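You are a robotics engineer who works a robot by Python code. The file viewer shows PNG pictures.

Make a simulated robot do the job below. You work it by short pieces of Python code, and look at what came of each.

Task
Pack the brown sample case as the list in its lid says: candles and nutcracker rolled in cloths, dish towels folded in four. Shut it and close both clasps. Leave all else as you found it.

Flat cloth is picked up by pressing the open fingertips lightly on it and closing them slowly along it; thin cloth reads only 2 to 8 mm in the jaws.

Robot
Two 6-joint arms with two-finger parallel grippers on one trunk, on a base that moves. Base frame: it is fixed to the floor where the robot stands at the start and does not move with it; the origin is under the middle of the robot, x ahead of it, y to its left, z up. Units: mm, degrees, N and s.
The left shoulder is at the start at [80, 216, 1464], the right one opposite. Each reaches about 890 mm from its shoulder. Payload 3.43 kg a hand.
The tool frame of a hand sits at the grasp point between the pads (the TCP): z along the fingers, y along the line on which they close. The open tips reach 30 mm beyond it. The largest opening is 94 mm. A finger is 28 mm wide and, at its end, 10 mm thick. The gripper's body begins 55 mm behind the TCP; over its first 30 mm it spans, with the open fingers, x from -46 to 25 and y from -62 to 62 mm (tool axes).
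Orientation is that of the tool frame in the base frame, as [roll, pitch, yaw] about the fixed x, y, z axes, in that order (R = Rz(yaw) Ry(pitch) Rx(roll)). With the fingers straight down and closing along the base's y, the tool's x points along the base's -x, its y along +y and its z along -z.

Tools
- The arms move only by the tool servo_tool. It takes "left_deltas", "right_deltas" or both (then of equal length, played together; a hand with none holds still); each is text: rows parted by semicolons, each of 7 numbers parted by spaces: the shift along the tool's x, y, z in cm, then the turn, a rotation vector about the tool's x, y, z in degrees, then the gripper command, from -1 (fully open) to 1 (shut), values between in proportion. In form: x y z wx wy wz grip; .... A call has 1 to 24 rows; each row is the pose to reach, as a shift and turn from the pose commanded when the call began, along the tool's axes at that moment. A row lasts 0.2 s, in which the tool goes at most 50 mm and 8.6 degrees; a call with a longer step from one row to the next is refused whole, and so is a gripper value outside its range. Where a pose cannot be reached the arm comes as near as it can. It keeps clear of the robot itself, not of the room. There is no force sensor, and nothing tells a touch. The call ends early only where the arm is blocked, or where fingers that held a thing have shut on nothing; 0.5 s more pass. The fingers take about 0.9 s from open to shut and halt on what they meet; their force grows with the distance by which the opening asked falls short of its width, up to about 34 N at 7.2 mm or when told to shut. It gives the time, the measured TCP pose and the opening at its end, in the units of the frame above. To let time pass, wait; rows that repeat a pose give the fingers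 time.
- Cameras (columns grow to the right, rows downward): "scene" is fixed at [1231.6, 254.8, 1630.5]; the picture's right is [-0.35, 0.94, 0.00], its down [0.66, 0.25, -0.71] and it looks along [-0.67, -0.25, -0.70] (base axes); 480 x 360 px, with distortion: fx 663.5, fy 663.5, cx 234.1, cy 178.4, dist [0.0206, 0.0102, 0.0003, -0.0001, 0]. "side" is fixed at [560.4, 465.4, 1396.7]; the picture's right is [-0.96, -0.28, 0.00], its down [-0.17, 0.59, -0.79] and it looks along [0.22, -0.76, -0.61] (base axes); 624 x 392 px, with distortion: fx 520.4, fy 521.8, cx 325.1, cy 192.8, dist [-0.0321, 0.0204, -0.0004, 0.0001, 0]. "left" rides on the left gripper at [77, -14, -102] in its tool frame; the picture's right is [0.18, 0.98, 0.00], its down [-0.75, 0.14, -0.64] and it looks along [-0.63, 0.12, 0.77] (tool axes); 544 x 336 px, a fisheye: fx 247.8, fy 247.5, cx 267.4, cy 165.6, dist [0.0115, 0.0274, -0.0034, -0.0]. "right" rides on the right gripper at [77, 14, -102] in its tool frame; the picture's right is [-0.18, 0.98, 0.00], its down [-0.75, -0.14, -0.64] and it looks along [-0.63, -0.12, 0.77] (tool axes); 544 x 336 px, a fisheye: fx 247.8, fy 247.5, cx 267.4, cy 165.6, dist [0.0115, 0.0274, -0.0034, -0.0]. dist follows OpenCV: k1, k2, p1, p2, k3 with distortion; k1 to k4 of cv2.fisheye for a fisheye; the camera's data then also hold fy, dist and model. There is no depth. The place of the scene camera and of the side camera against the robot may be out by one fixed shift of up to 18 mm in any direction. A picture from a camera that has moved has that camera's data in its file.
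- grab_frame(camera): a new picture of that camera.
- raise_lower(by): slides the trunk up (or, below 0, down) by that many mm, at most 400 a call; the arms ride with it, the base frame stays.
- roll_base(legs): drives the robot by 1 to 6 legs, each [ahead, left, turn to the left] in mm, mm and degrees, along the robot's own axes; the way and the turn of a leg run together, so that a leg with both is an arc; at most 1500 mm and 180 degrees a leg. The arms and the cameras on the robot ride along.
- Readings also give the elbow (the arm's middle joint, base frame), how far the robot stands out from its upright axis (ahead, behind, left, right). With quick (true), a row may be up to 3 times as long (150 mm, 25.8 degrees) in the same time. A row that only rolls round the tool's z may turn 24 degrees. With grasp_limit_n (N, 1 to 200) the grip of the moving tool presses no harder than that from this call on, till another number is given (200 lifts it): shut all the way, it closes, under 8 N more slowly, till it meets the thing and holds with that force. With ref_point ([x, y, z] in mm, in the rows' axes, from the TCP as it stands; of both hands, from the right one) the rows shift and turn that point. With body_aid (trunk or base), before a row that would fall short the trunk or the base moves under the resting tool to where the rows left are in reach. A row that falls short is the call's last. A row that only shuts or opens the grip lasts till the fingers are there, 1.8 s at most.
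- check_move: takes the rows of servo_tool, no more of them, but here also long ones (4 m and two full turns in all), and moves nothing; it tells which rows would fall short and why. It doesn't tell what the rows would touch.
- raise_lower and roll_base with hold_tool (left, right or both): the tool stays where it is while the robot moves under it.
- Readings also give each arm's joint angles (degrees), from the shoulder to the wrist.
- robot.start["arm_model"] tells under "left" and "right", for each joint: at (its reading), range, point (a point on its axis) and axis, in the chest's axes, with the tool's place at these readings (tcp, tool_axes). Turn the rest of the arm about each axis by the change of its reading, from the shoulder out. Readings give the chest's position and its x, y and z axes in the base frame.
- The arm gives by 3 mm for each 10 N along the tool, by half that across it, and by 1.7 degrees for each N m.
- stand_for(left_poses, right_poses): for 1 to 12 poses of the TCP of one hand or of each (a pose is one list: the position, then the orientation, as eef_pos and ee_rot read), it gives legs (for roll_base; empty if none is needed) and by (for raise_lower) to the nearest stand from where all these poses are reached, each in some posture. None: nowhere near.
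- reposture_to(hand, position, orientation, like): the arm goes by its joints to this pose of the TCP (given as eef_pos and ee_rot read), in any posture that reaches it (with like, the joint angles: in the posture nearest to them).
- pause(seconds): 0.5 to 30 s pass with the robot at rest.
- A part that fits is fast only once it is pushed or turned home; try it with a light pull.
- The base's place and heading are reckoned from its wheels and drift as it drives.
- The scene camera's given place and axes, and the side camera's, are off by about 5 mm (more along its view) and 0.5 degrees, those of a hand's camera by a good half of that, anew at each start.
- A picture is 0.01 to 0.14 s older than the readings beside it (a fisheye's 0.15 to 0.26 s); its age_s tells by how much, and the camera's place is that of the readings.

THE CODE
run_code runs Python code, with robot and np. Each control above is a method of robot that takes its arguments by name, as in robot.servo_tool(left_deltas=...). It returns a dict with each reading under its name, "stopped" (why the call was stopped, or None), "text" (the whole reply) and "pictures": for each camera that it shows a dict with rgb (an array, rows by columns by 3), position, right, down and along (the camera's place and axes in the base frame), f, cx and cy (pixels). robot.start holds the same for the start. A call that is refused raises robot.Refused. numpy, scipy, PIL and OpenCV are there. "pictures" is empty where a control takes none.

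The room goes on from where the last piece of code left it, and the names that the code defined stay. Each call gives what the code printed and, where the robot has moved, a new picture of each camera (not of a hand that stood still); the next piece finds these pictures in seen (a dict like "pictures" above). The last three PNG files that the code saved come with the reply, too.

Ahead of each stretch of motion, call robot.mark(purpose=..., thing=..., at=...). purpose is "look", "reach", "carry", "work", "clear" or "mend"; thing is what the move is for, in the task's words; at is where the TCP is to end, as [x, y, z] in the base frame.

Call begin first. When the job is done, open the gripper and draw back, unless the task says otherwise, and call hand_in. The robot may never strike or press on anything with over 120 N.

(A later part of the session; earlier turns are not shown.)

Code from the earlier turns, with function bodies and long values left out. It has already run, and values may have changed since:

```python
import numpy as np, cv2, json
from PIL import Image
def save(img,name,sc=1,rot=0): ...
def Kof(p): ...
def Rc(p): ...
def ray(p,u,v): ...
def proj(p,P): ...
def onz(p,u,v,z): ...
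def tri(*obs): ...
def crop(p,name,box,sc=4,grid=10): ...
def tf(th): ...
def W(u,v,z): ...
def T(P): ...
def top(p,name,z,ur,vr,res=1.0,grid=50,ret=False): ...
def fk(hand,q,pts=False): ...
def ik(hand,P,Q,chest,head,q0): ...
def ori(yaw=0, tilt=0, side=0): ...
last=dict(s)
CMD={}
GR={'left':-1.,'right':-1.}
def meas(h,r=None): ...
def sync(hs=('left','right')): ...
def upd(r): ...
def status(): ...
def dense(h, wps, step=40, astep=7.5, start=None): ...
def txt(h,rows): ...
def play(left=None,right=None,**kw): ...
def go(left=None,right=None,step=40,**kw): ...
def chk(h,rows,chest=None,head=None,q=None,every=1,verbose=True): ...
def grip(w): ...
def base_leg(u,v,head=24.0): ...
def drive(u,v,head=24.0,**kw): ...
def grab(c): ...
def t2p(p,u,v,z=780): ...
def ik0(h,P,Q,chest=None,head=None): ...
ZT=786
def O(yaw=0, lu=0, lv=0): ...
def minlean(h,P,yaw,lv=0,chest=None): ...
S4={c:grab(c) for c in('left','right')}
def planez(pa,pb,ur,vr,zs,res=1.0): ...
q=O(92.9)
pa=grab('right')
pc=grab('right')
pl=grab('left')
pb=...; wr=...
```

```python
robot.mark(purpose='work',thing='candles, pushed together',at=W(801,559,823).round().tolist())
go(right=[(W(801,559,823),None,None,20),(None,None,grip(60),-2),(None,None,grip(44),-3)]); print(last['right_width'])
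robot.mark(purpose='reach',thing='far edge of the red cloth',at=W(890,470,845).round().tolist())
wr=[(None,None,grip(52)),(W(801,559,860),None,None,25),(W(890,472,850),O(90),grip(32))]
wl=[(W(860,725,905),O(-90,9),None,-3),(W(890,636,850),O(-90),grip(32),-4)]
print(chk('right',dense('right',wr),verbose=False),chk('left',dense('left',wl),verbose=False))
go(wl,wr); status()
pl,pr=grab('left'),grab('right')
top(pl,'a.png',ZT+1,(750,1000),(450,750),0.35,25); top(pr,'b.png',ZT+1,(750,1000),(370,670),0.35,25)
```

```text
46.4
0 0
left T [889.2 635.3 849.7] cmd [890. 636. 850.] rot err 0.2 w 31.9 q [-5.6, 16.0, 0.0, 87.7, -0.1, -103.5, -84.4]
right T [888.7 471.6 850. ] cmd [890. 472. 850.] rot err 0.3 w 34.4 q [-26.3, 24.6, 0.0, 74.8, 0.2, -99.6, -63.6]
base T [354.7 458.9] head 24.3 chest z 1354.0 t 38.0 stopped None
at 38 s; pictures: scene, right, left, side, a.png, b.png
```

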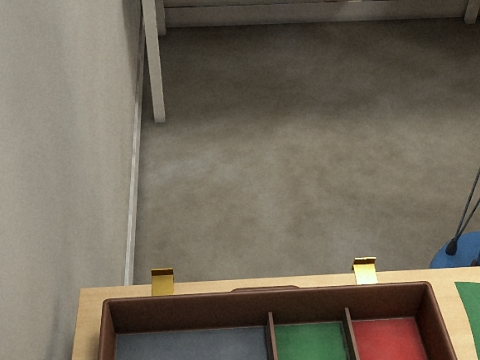

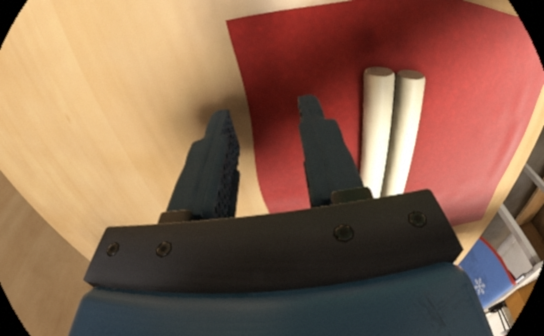

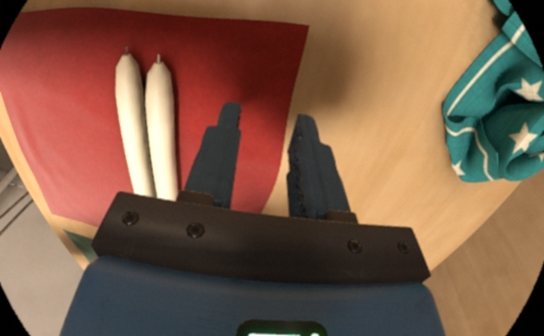

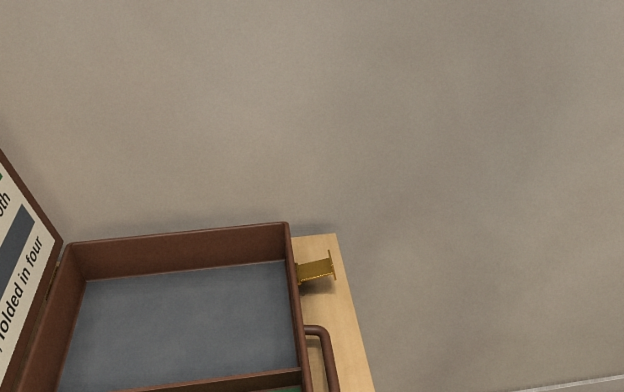

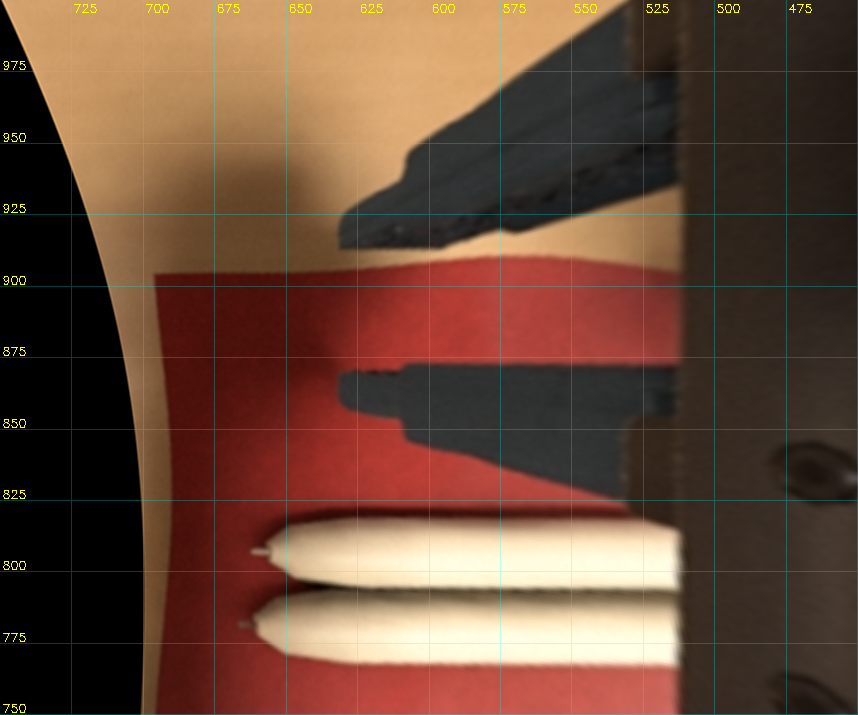

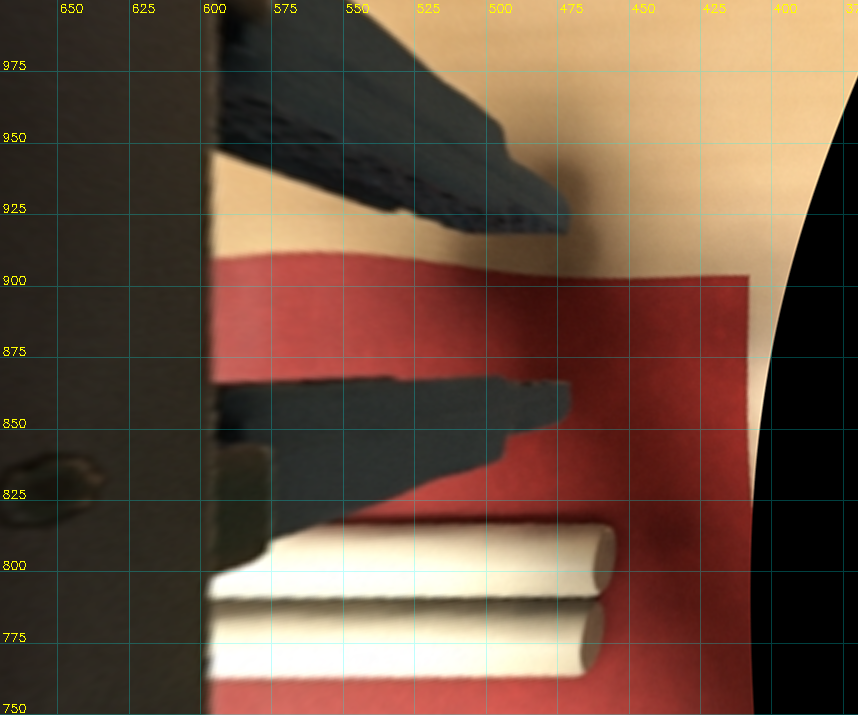

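```python
robot.mark(purpose='reach',thing='far edge of the red cloth',at=W(889,470,814).round().tolist())
go([(W(889.5,636,824),None,None,15),(W(889.5,636,814.5),None,None,5)],[(W(888,470,824),None,None,15),(W(888,470,814.5),None,None,5)],grasp_limit_n=200); status()
```

```text
left T [888.7 635.6 813.2] cmd [889.5 636.  814.5] rot err 0.2 w 31.9 q [-5.5, 15.5, 0.0, 81.9, -0.1, -97.2, -84.5]
right T [886.5 470.1 813.4] cmd [888.  470.  814.5] rot err 0.1 w 31.3 q [-26.4, 24.0, 0.0, 69.2, 0.0, -93.2, -63.6]
base T [354.7 458.9] head 24.3 chest z 1354.0 t 39.2 stopped None
at 39 s; pictures: scene, right, left, side
```

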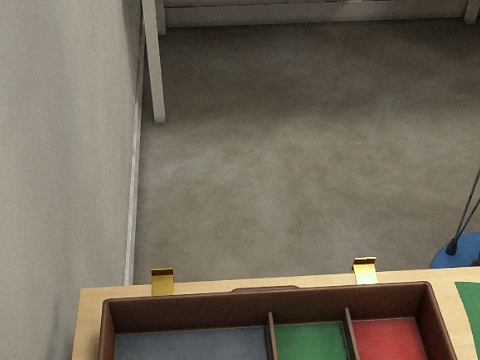

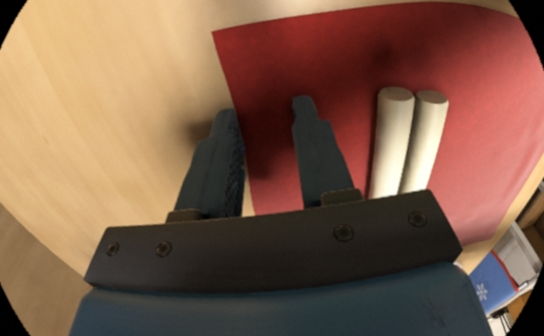

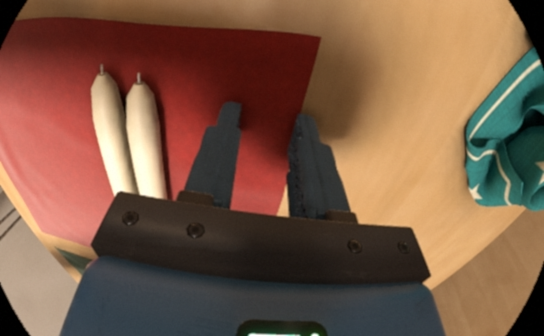

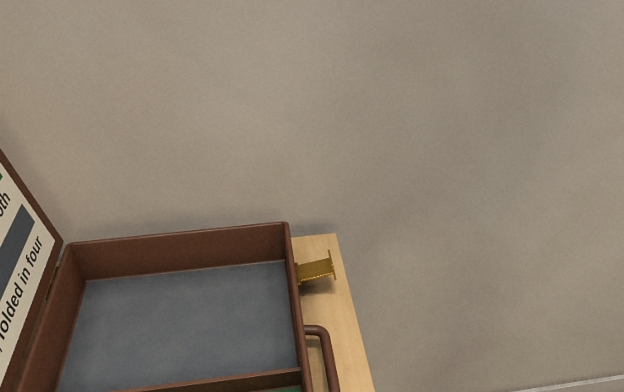

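```python
pl2,pr2=seen['left'],seen['right']
def corner(p,u,v,w=5):
    g=cv2.cvtColor(p['rgb'],cv2.COLOR_RGB2GRAY).astype(np.float32)
    c=cv2.cornerSubPix(g,np.array([[[u,v]]],np.float32),(w,w),(-1,-1),(3,40,0.01))[0,0]; return (p,float(c[0]),float(c[1]))
o=[corner(pl,309,25),corner(pl2,321,37),corner(S4['left'],287,113)]; print([x[1:] for x in o]); 
for oo in (o[:2],o): X,e=tri(*oo); print(T(X),e)
o=[corner(pr,226,21),corner(pr2,212,31),corner(pc,408,167)]; print([x[1:] for x in o])
for oo in (o[:2],o): X,e=tri(*oo); print(T(X),e)
for h,p in(('left',pl2),('right',pr2)):
    P,Q=meas(h); w=last[h+'_width']/2
    im=cv2.resize(p['rgb'][70:170,190:350],None,fx=6,fy=6,interpolation=cv2.INTER_CUBIC)
    for zz,col in((30,(255,255,0)),(26,(0,255,255))):
      for xx in(-14,-7,0,7,14):
        for yy in(-w,w,-w-10,w+10):
            a=proj(p,P+Q@[xx,yy,zz])[0]; cv2.circle(im,(int((a[0]-190+.5)*6),int((a[1]-70+.5)*6)),2,col,-1)
    Image.fromarray(im).save(h+'.png')
```

```text
[(308.57318115234375, 25.20492172241211), (320.46478271484375, 36.53254699707031), (287.6826477050781, 112.4102554321289)]
[903.56591579 696.39296796 789.5       ] [[-0.1, 0.1], [0.1, -0.1]]
[904.71285122 695.77285578 784.        ] [[-0.0, 0.3], [-0.2, -0.4], [0.1, 0.0]]
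[(225.33157348632812, 20.29286003112793), (210.86534118652344, 31.41480255126953), (408.1086730957031, 166.89512634277344)]
[903.83376337 407.61812789 787.5       ] [[-0.4, -0.5], [0.5, 0.7]]
[903.6610615  407.47609246 787.7       ] [[-0.3, -0.7], [0.7, 0.4], [-0.2, 0.2]]
at 39 s; pictures: left.png, right.png
```

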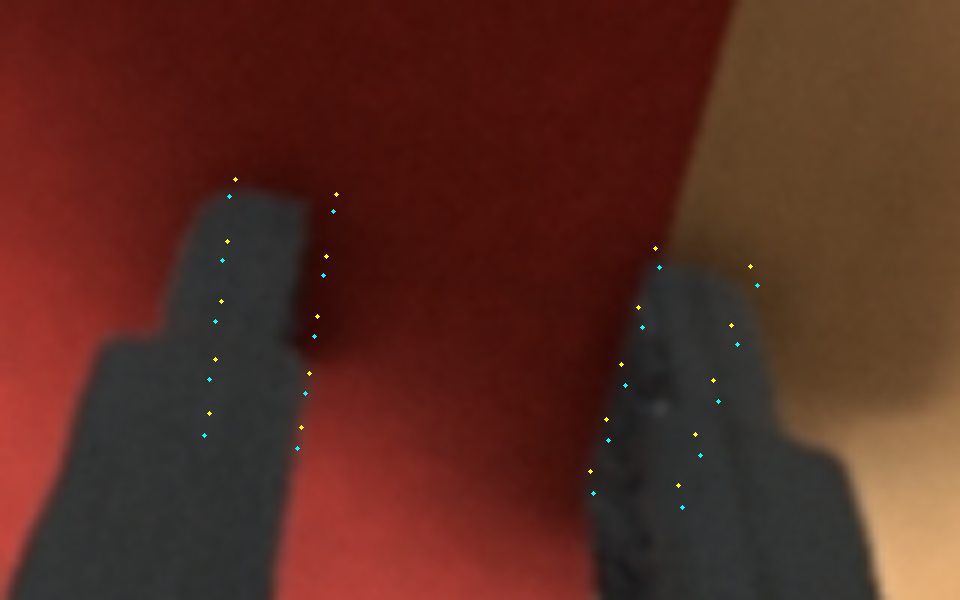

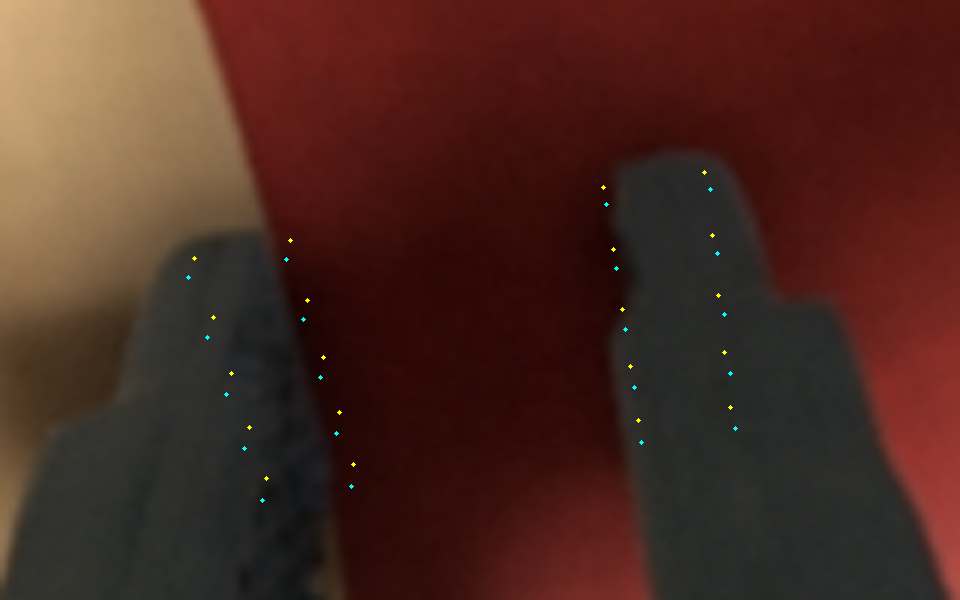

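```python
go([(W(889.5,636,811.5),None,None,5)],[(W(888,470,811.5),None,None,5)]); status()
```

```text
left T [888.9 635.6 811.6] cmd [889.5 636.  811.5] rot err 0.2 w 31.9 q [-5.5, 15.5, 0.0, 81.5, -0.1, -96.8, -84.5]
right T [886.6 470.1 811.3] cmd [888.  470.  811.5] rot err 0.1 w 31.3 q [-26.4, 24.1, 0.0, 68.7, 0.0, -92.7, -63.6]
base T [354.6 458.9] head 24.3 chest z 1354.0 t 39.8 stopped None
at 40 s; pictures: scene, side
```

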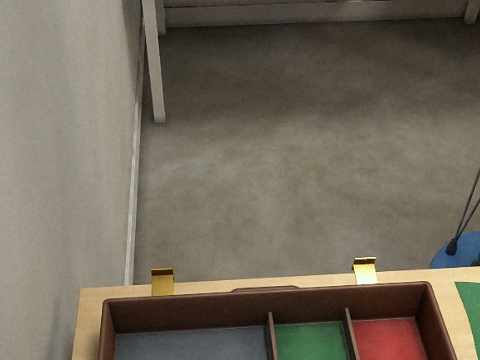

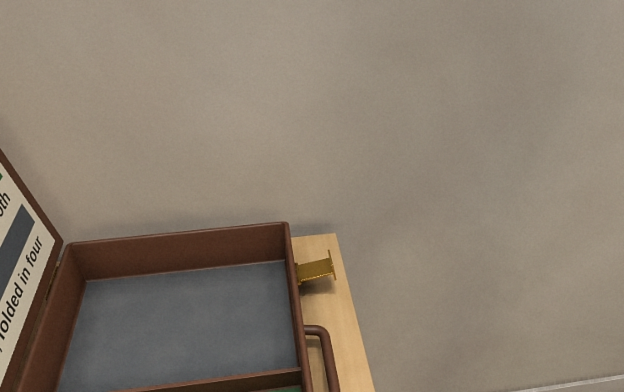

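```python
go([(W(889.5,636,809.5),None,None,5)],[(W(888,470,809.5),None,None,5)]); status()
```

```text
left T [888.8 635.5 811.5] cmd [889.5 636.  809.5] rot err 0.3 w 31.9 q [-5.5, 15.5, 0.0, 81.4, -0.1, -96.6, -84.5]
right T [886.4 470.1 811.1] cmd [888.  470.  809.5] rot err 0.1 w 31.3 q [-26.4, 24.1, 0.0, 68.5, 0.0, -92.5, -63.6]
base T [354.6 458.9] head 24.3 chest z 1354.2 t 40.2 stopped None
at 40 s; pictures: scene, side
```

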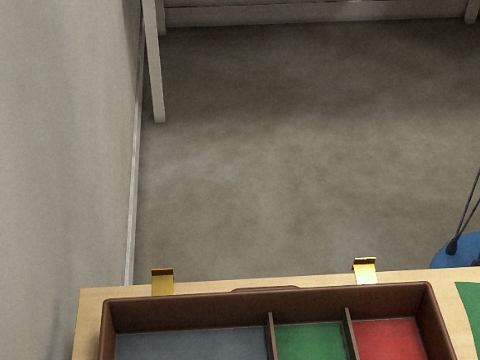

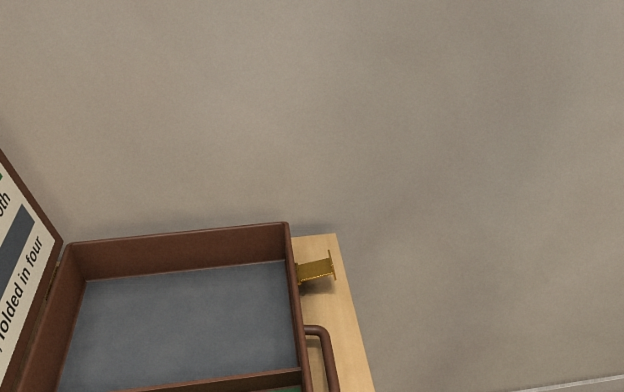

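```python
ZT=782
robot.mark(purpose='work',thing='red cloth, pinch its far edge',at=W(880,470,811).round().tolist())
go([(W(889.5,636,811),None,None,-1),(W(880.5,636,811),None,1,-7),(None,None,1,-1)],[(W(888,470,811),None,None,-1),(W(879,470,811),None,1,-7),(None,None,1,-1)]); status()
```

```text
left T [879.8 635.6 811.5] cmd [880.5 636.  811. ] rot err 0.3 w 1.8 q [-5.6, 13.9, 0.0, 83.7, 0.0, -97.3, -84.4]
right T [877.8 470.  811.2] cmd [879. 470. 811.] rot err 0.2 w 0.0 q [-26.8, 22.5, 0.0, 71.0, 0.1, -93.4, -63.1]
base T [354.7 458.9] head 24.3 chest z 1354.0 t 42.1 stopped None
at 42 s; pictures: scene, right, left, side
```

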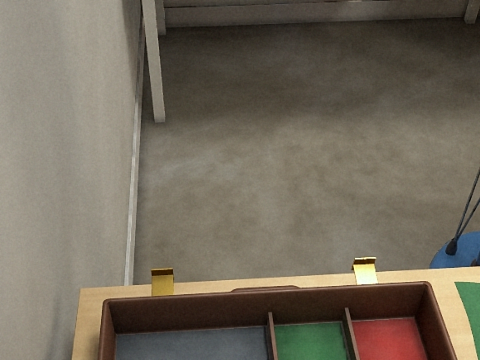

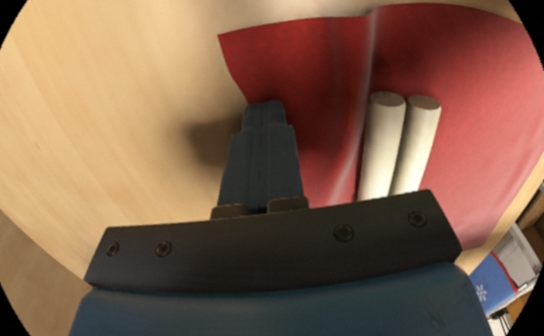

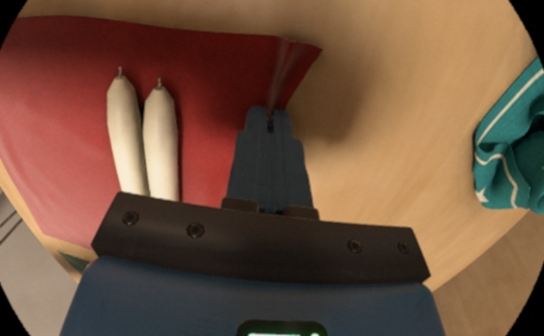

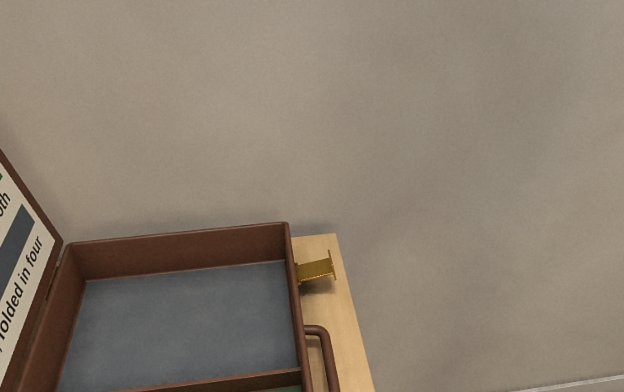

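```python
pl,pr=seen['left'],seen['right']
top(pl,'a.png',ZT+1,(750,950),(550,750),0.25,25); top(pr,'b.png',ZT+1,(750,950),(370,570),0.25,25)
```

```text
at 42 s; pictures: a.png, b.png
```

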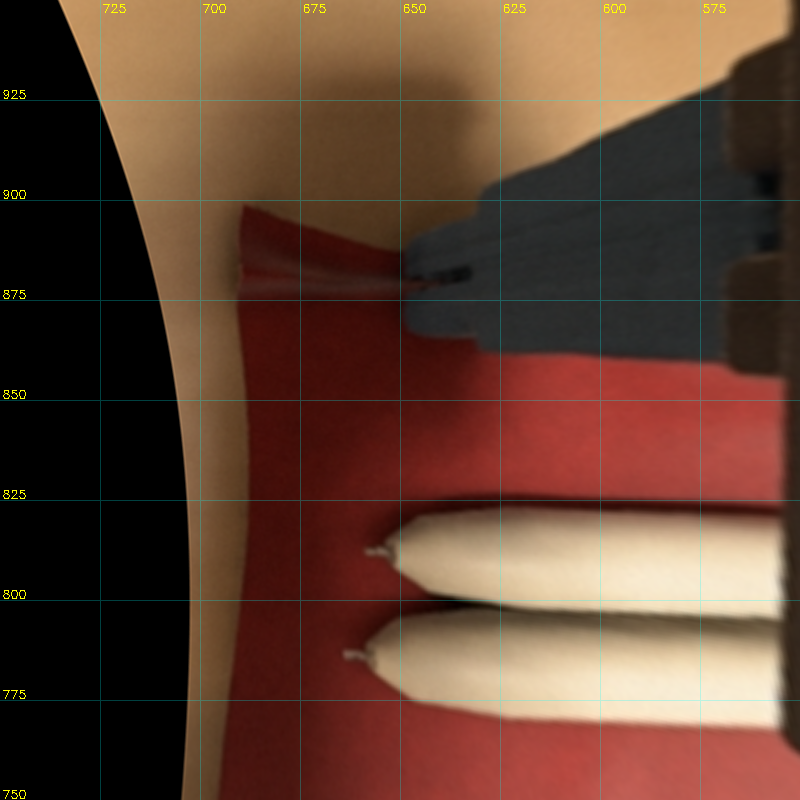

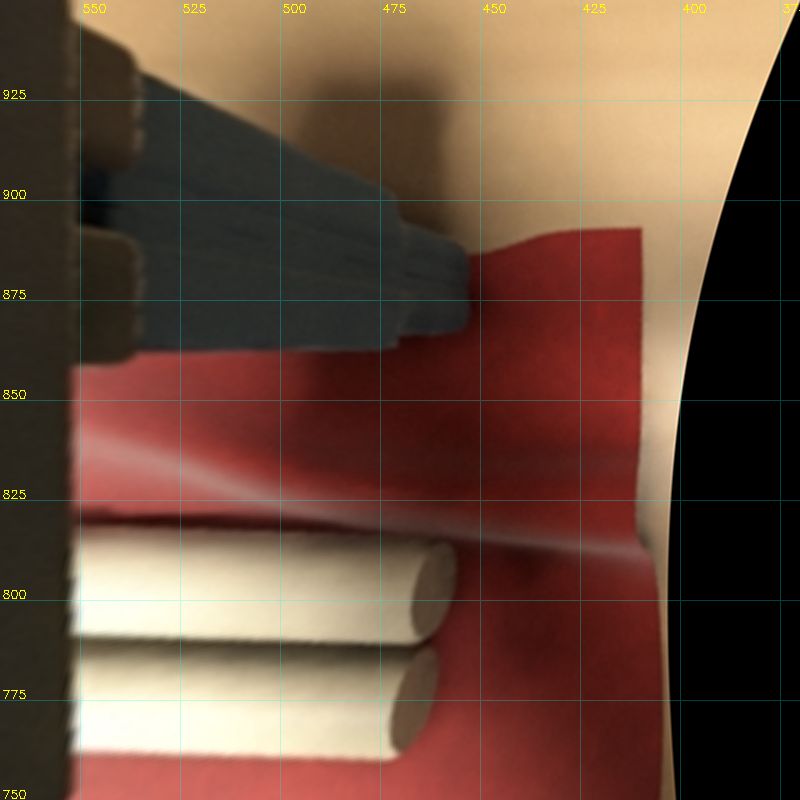

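```python
robot.mark(purpose='mend',thing='red cloth, pinch its far edge anew',at=W(863,470,810).round().tolist())
go(right=[(W(879,470,822),None,1,-1),(W(863,470,822),None,grip(34),-2),(None,None,grip(34),-1),(W(863,470,809.5),None,None,7)]); status()
pa=grab('right')
go(right=[(None,None,1,-7),(None,None,1,-1)]); status()
top(pa,'a.png',ZT+1,(750,950),(370,570),0.25,25)
```

```text
left T [879.3 635.6 811.5] cmd [880.5 636.  811. ] rot err 0.3 w 1.8 q [-5.6, 13.9, 0.0, 83.6, -0.1, -97.2, -84.4]
right T [861.6 470.  811.1] cmd [863.  470.  809.5] rot err 0.3 w 34.0 q [-27.7, 19.9, 0.0, 74.8, 0.1, -94.6, -62.3]
base T [354.6 458.9] head 24.3 chest z 1354.1 t 43.9 stopped None
left T [879.3 635.6 811.5] cmd [880.5 636.  811. ] rot err 0.3 w 1.8 q [-5.6, 13.9, 0.0, 83.7, -0.1, -97.3, -84.4]
right T [861.8 470.  811. ] cmd [863.  470.  809.5] rot err 0.1 w 1.8 q [-27.7, 20.0, 0.0, 74.7, 0.0, -94.7, -62.3]
base T [354.6 458.9] head 24.3 chest z 1354.0 t 47.7 stopped None
at 48 s; pictures: scene, right, side, a.png
```

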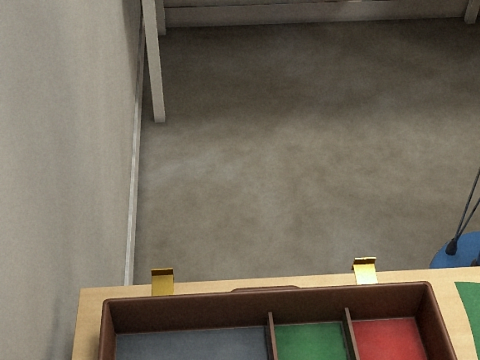

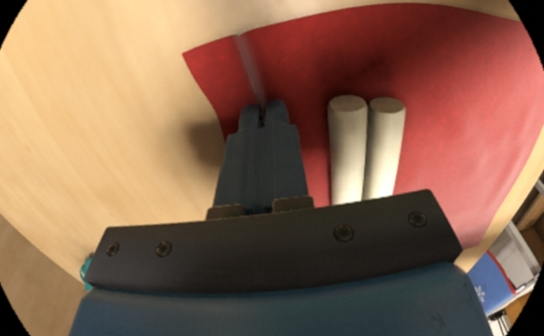

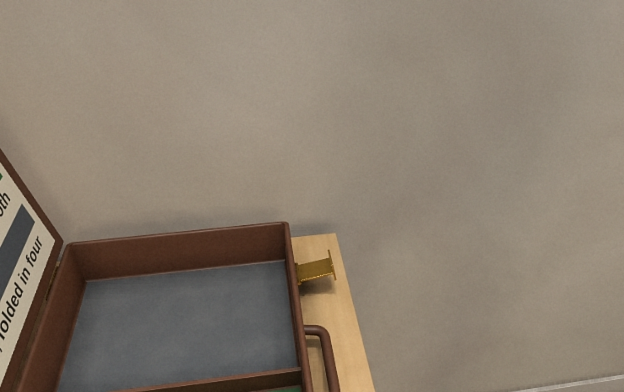

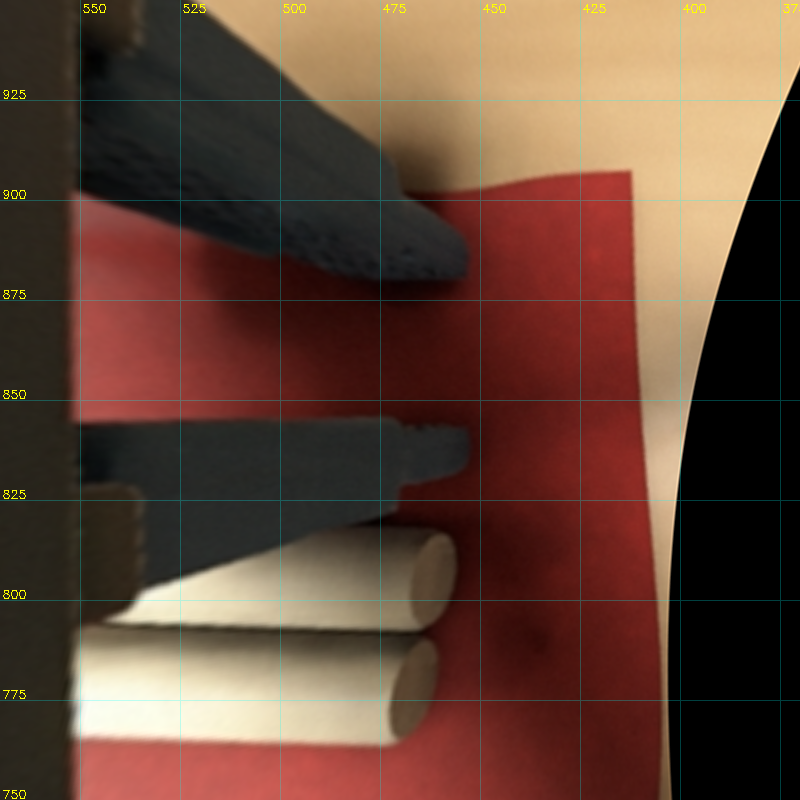

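```python
TIP=29.5
def tp(u,v,z,q,g=None,*st): return (W(u,v,z)-TIP*q[:,2],q,g,*st)
pL=[(879,782,0),(868,812,7),(845,835,14),(810,838,24),(780,827,33),(768,816,40)]
pR=[(862,782,0),(856,803,7),(838,822,14),(812,828,24),(795,823,33),(785,818,40)]
wl=[tp(u+1,636,z+1,O(-90,l),1,-2) for u,z,l in pL[1:]]; wr=[tp(u+1,470,z+1,O(90,l),1,-2) for u,z,l in pR[1:]]
print(chk('left',dense('left',wl),every=5),chk('right',dense('right',wr),every=5))
robot.mark(purpose='work',thing='red cloth, lay its edge over the candles',at=wr[-1][0].round().tolist())
go(wl,wr); status()
save(seen['left']['rgb'],'l.png',1) if False else None
pl,pr=grab('left'),grab('right')
crop(pl,'a.png',(60,0,460,240),2.5,0); crop(pr,'b.png',(100,0,500,240),2.5,0)
```

```text
left 0 [873. 636. 827.] [ -6.   11.3   0.   89.8  -0.4 -97.7 -84.4] 0.0
left 5 [799. 636. 866.] [ -8.9 -10.7   0.  118.5  -3.5 -84.1 -81.7] 0.0
left 9 [750. 636. 840.] [-13.4 -27.1   0.  120.5 -10.3 -54.6 -73.9] 0.0
right 0 [858. 470. 821.] [-28.4  17.5   0.   80.2  -1.7 -94.7 -61.5] 0.0
right 5 [801. 470. 856.] [-38.3   0.7   0.  105.1 -14.7 -86.8 -53. ] 0.0
right 9 [767. 470. 842.] [-48.2  -9.4   0.  107.4 -30.5 -71.7 -38.6] 0.0
0 0
left T [748.9 635.  838.8] cmd [750.  636.  839.6] rot err 0.3 w 1.8 q [-13.7, -27.5, 0.0, 120.7, -10.8, -54.7, -73.0]
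right T [765.9 470.  840.9] cmd [767.  470.  841.6] rot err 0.2 w 1.8 q [-48.8, -9.5, 0.0, 107.4, -30.9, -71.7, -38.2]
base T [354.6 458.9] head 24.3 chest z 1354.0 t 50.3 stopped None
at 51 s; pictures: scene, right, left, side, a.png, b.png
```

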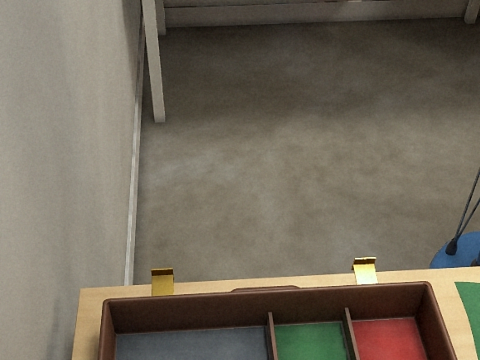

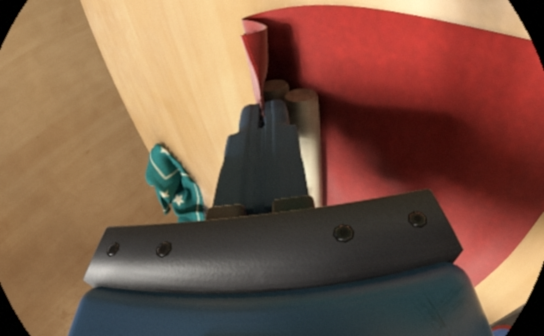

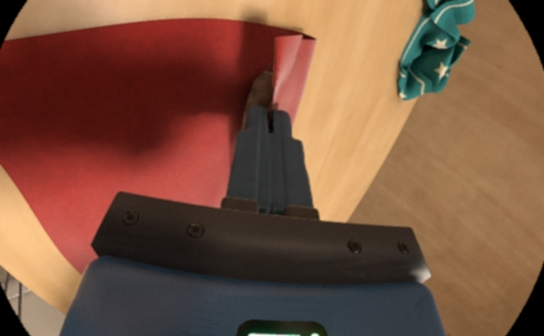

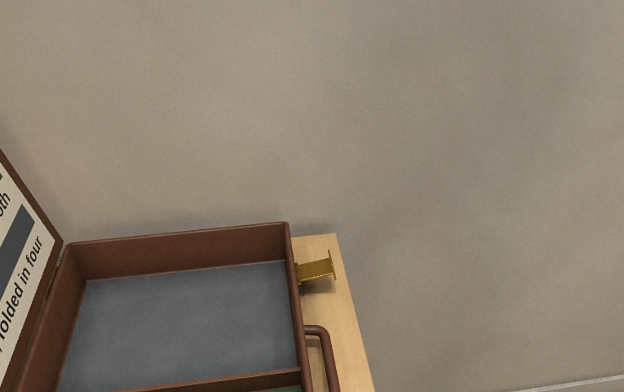

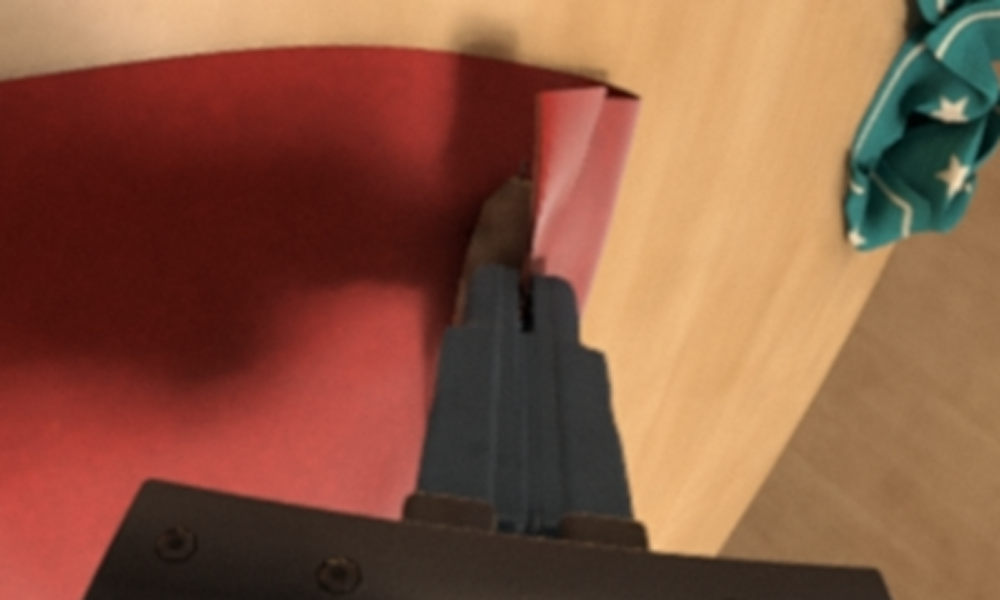

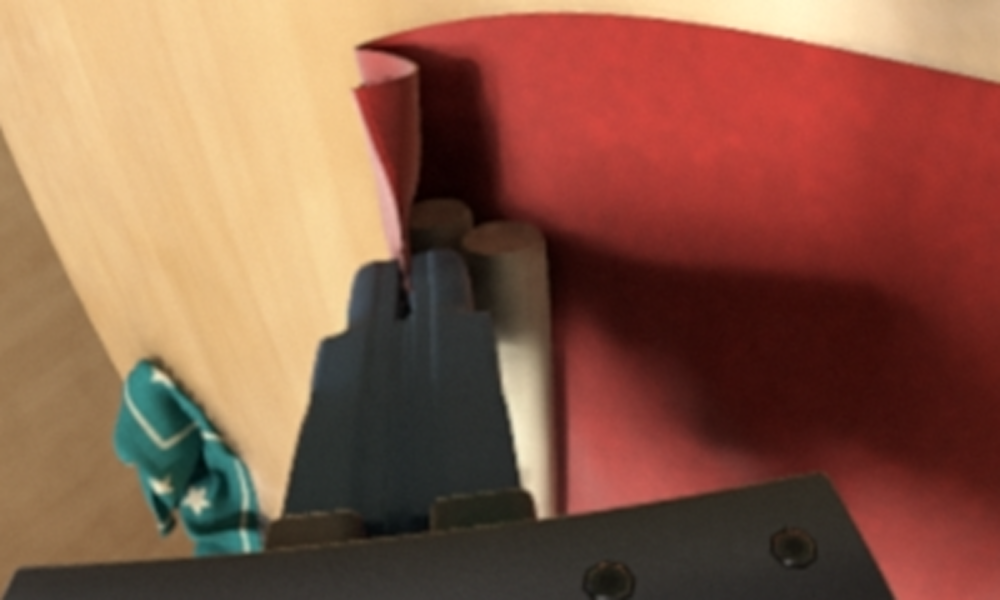

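```python
top(pl,'a.png',ZT+1,(560,900),(520,750),0.4,25); top(pr,'b.png',ZT+1,(560,900),(370,600),0.4,25)
for nm,(p,u,v) in dict(farend=(pr,100+440/2.5,213/2.5),nearend=(pr,100+503/2.5,238/2.5),tipL=(pl,60+522/2.5,172/2.5)).items():
    print(nm,[T(onz(p,u,v,z)).round(1) for z in(794,)])
```

```text
farend [array([794.6, 454.1, 794. ])]
nearend [array([775.1, 458.5, 794. ])]
tipL [array([780.1, 663.5, 794. ])]
at 51 s; pictures: a.png, b.png
```

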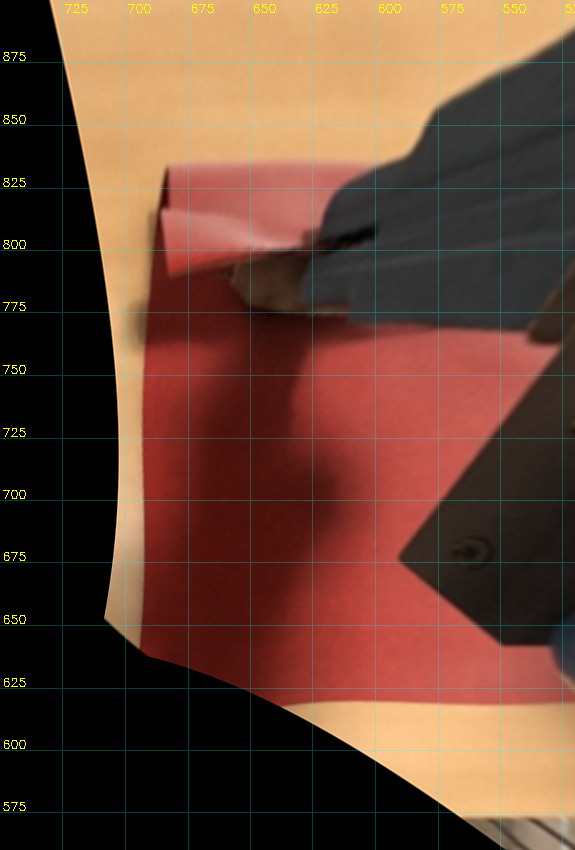

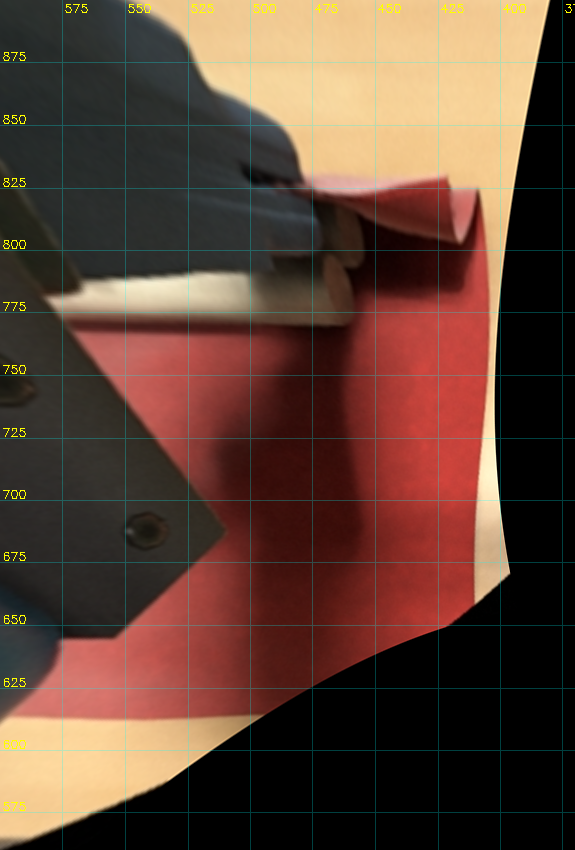

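```python
wl=[tp(746,636,806,O(-90,48),1,-3)]; wr=[tp(762,470,815,O(90,48),1,-3)]
print(chk('left',dense('left',wl),verbose=False),chk('right',dense('right',wr),verbose=False))
go(wl,wr)
pl0,pr0=grab('left'),grab('right')
robot.mark(purpose='clear',thing='red cloth flap',at=W(700,470,850).round().tolist())
wl=[(None,None,grip(16),-1),tp(722,636,812,O(-90,48),grip(16),-3),tp(700,640,835,O(-90,40),grip(30),-2)]
wr=[(None,None,grip(16),-1),tp(732,470,814,O(90,48),grip(16),-3),tp(700,466,835,O(90,40),grip(30),-2)]
print(chk('left',dense('left',wl),verbose=False),chk('right',dense('right',wr),verbose=False))
go(wl,wr); status()
pl,pr=grab('left'),grab('right')
Image.fromarray(np.hstack([pl0['rgb'],pr0['rgb']])).save('c.png')
crop(pl,'a.png',(60,0,460,240),2.5,0); crop(pr,'b.png',(100,0,500,240),2.5,0)
```

```text
0 0
0 0
left T [689.7 637.4 844.4] cmd [681.  640.  857.6] rot err 4.1 w 22.8 q [-21.1, -38.8, 0.0, 125.2, -20.6, -46.3, -59.9]
right T [701.4 469.3 839.3] cmd [681.  466.  857.6] rot err 6.1 w 22.8 q [-62.6, -16.8, 0.0, 110.8, -41.8, -73.7, -22.6]
base T [354.7 458.9] head 24.3 chest z 1354.0 t 55.6 stopped None
at 56 s; pictures: scene, right, left, side, c.png, a.png, b.png
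```

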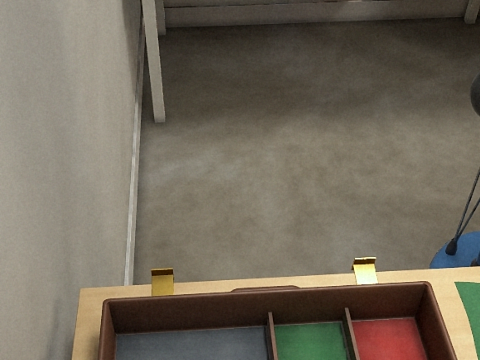

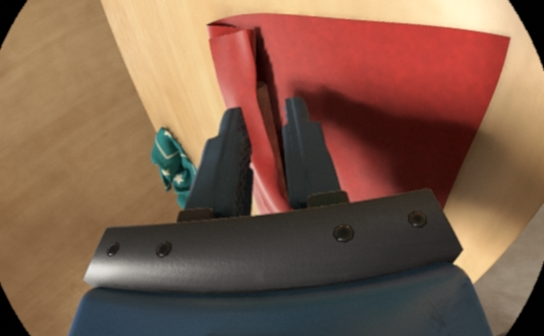

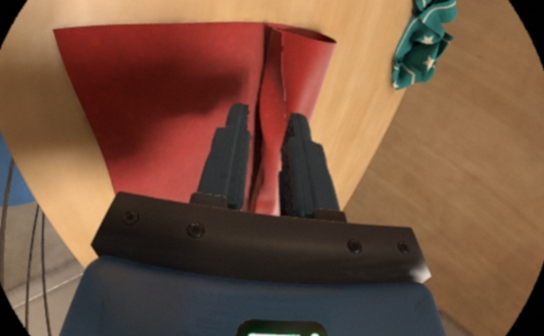

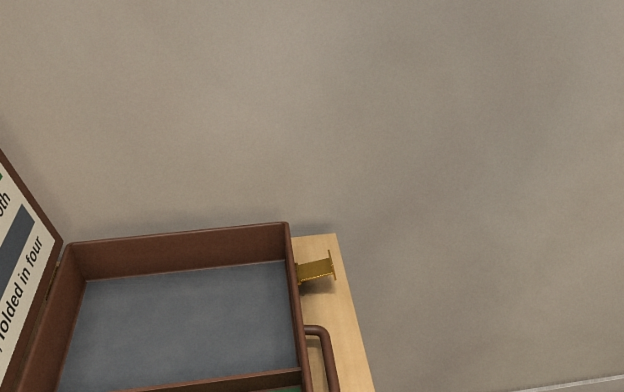

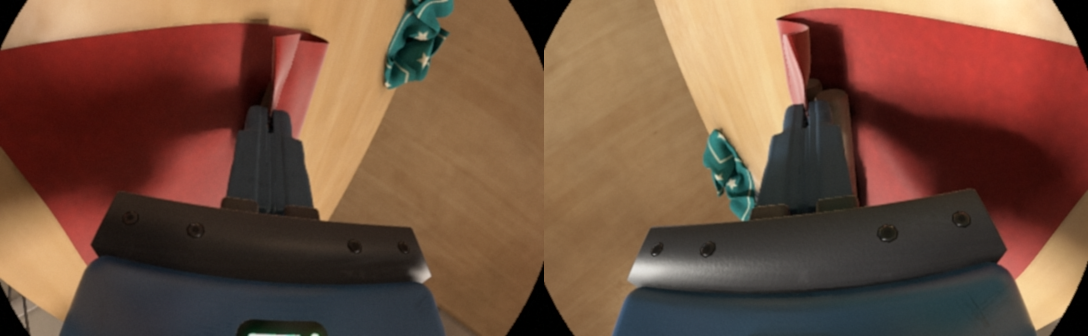

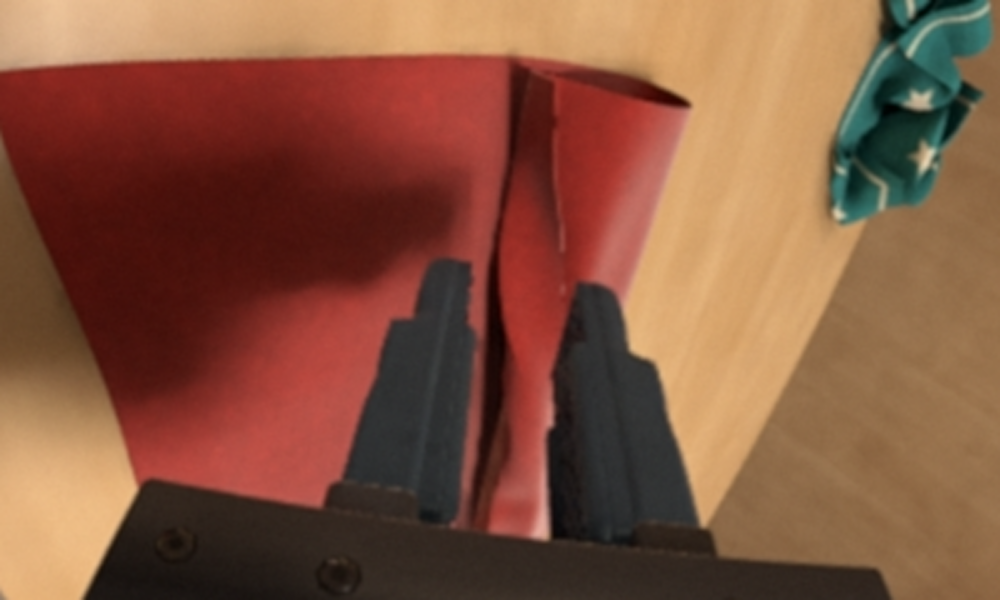

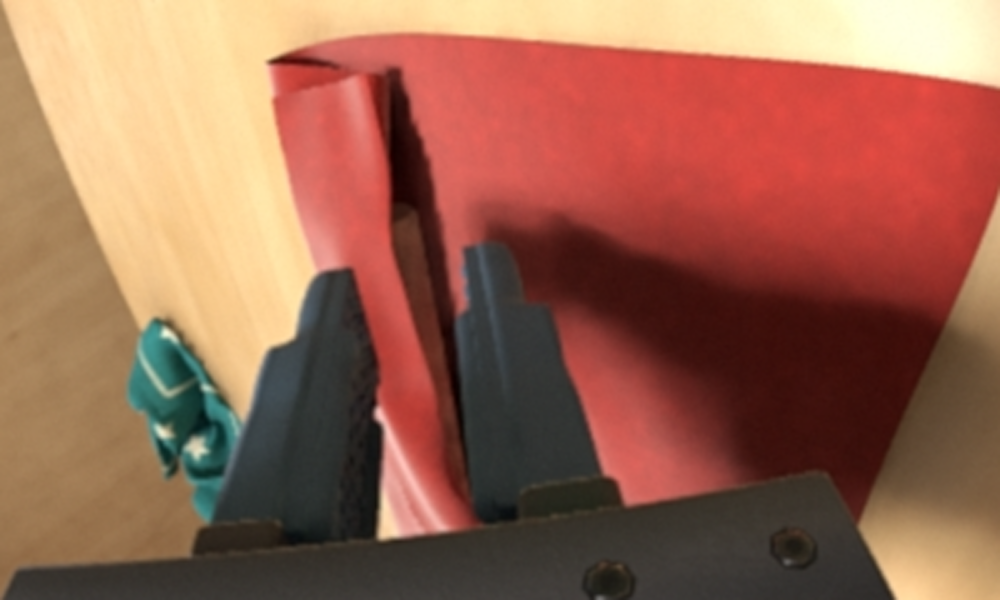

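```python
print(last['text'])
sync(); GR['left']=GR['right']=grip(23)
top(pl,'a.png',ZT+1,(560,900),(520,750),0.4,25); top(pr,'b.png',ZT+1,(560,900),(370,600),0.4,25)
def cm(left=None,right=None):
    kw={}
    rs={h:dense(h,w,1e4,170) for h,w in(('left',left),('right',right)) if w}
    n=max(len(r) for r in rs.values())
    for h in rs: kw[h+'_deltas']=txt(h,rs[h]+[rs[h][-1]]*(n-len(rs[h])))
    r=robot.check_move(**kw); print(r['text']); return r
r=cm([tp(632,636,810,O(-90,10),0),tp(632,636,782,O(-90,0),0)],[tp(628,470,810,O(90,10),0),tp(628,470,782,O(90,0),0)])
```

```text
time_s: 55.6
left_eef_pos: [370.8, 862.8, 844.4]
left_ee_rot: [135.9, -0.1, 114.2]
left_width: 22.8
left_joint angles: [-21.1, -38.8, 0.0, 125.2, -20.6, -46.3, -59.9]
left_elbow: [-74.0, 788.0, 1049.0]
right_eef_pos: [449.9, 714.0, 839.3]
right_ee_rot: [-133.9, 0.0, -66.0]
right_width: 22.8
right_joint angles: [-62.6, -16.8, 0.0, 110.8, -41.8, -73.7, -22.6]
right_elbow: [296.0, 335.0, 997.0]
right hand out of reach, approached as far as the arm can: row 5 (row 5: the arm would meet the robot's body; short by 9.0 mm and 2.0 degrees)
left joints allow a turn about the tool's z of: [110.0, -230.0]
right joints allow a turn about the tool's z of: [190.0, -140.0]
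trunk travel left (down, up): [-686.0, 154.0]
robot x, y, heading: [137.4, 563.5, 24.3]
stands out: [380.0, 410.0, 360.0, 350.0]
chest position: [139.5, 568.7, 1354.0]
chest axes: [[0.9131, 0.4076, -0.0003], [-0.4076, 0.9131, -0.0002], [0.0002, 0.0003, 1.0]]
every row is in reach
at 56 s; pictures: scene, side, a.png, b.png
```

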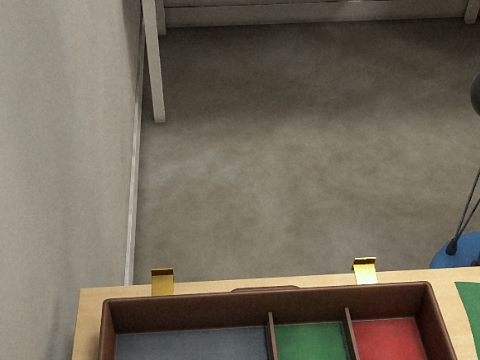

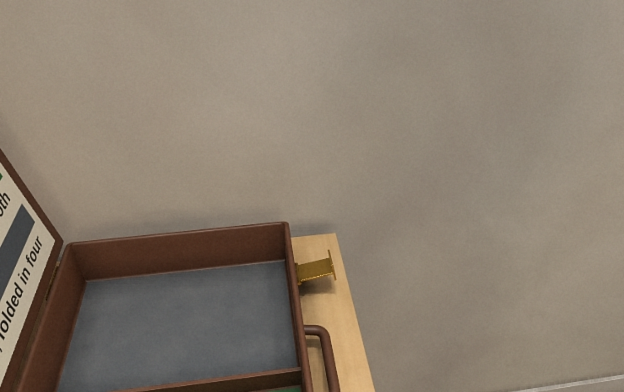

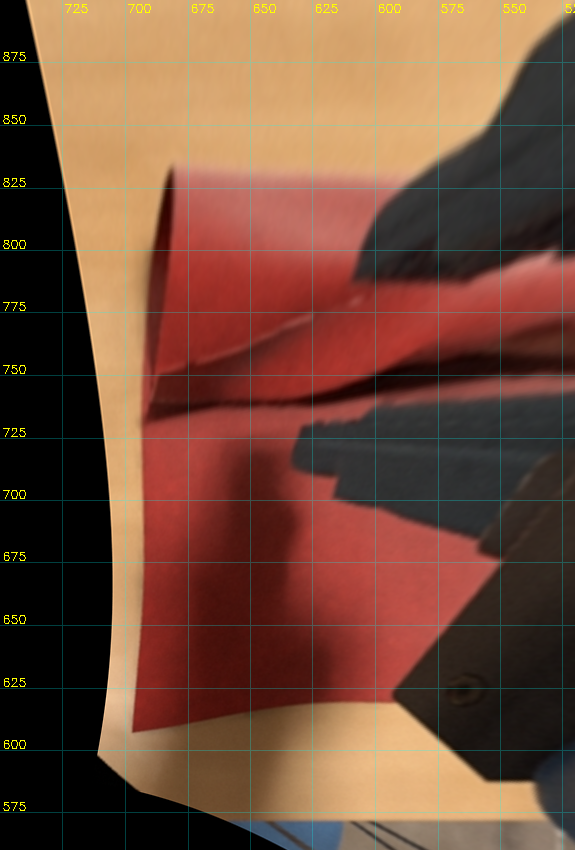

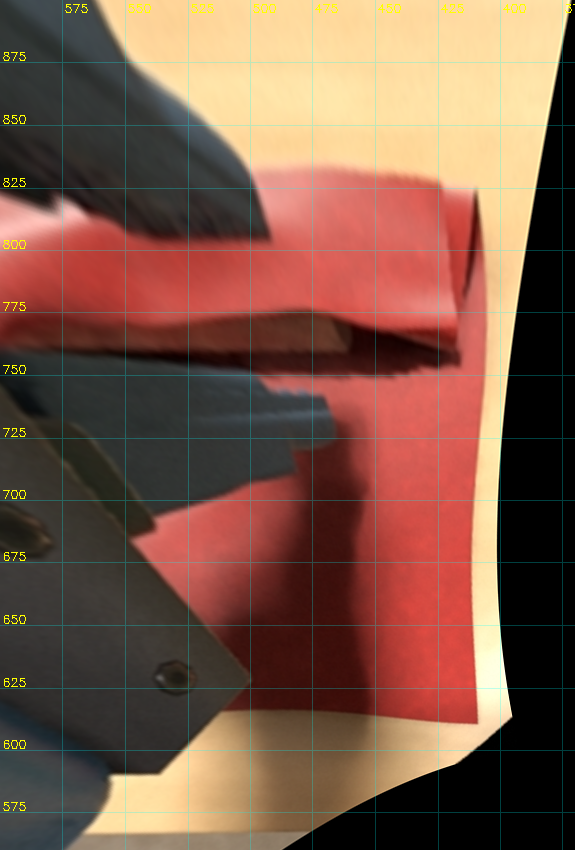

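```python
def play(left=None,right=None,**kw):
    rs={h:list(r) for h,r in(('left',left),('right',right)) if r}
    n=max(len(r) for r in rs.values())
    for h in rs: rs[h]+= [rs[h][-1]]*(n-len(rs[h]))
    k=int(np.ceil(n/24)); m=int(np.ceil(n/k))
    for i in range(0,n,m):
        r=robot.servo_tool(**{h+'_deltas':txt(h,rs[h][i:i+m]) for h in rs},**kw); upd(r)
        for h in rs:
            e=rs[h][i:i+m][-1]; CMD[h]=(e[0],e[1]); GR[h]=e[2]
        if r['stopped'] or 'out of reach' in r['text']:
            sync(list(rs))
            raise RuntimeError('STOPPED %s | %s'%(r['stopped'],[l for l in r['text'].split('\n') if 'reach' in l or 'block' in l or 'stop' in l]))
    return r
def ok(left=None,right=None,step=40):
    rs={h:dense(h,w,step) for h,w in(('left',left),('right',right)) if w}
    n=max(len(r) for r in rs.values())
    for h in rs: rs[h]+=[rs[h][-1]]*(n-len(rs[h]))
    ii=sorted(set(np.linspace(0,n-1,min(n,24)).round().astype(int)))
    t=robot.check_move(**{h+'_deltas':txt(h,[rs[h][i] for i in ii]) for h in rs})['text']
    good='every row is in reach' in t
    if not good: print(n,'rows;',t)
    return good
def sgo(left=None,right=None,step=40,**kw):
    if not ok(left,right,step): raise RuntimeError('not in reach; nothing moved')
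    return go(left,right,step,**kw)
robot.mark(purpose='reach',thing='near edge of the red cloth',at=W(638,470,810).round().tolist())
wl=[tp(690,636,822,O(-90,28),grip(32),-3),tp(639,636,800,O(-90,0),grip(32),-4)]
wr=[tp(695,470,822,O(90,28),grip(32),-3),tp(639,470,800,O(90,0),grip(32),-4)]
sgo(wl,wr); status()
pl,pr=grab('left'),grab('right')
top(pl,'a.png',ZT+1,(560,900),(520,750),0.4,25); top(pr,'b.png',ZT+1,(560,900),(370,600),0.4,25)
```

```text
left T [638.9 636.2 829.5] cmd [639.  636.  829.5] rot err 0.3 w 31.8 q [-11.7, -24.0, 0.0, 125.5, 0.2, -101.5, -78.5]
right T [638.9 469.2 830.4] cmd [639.  470.  829.5] rot err 0.3 w 31.8 q [-47.8, -8.5, 0.0, 113.3, 0.2, -104.9, -42.3]
base T [354.7 458.9] head 24.3 chest z 1354.0 t 57.5 stopped None
at 57 s; pictures: scene, right, left, side, a.png, b.png
```

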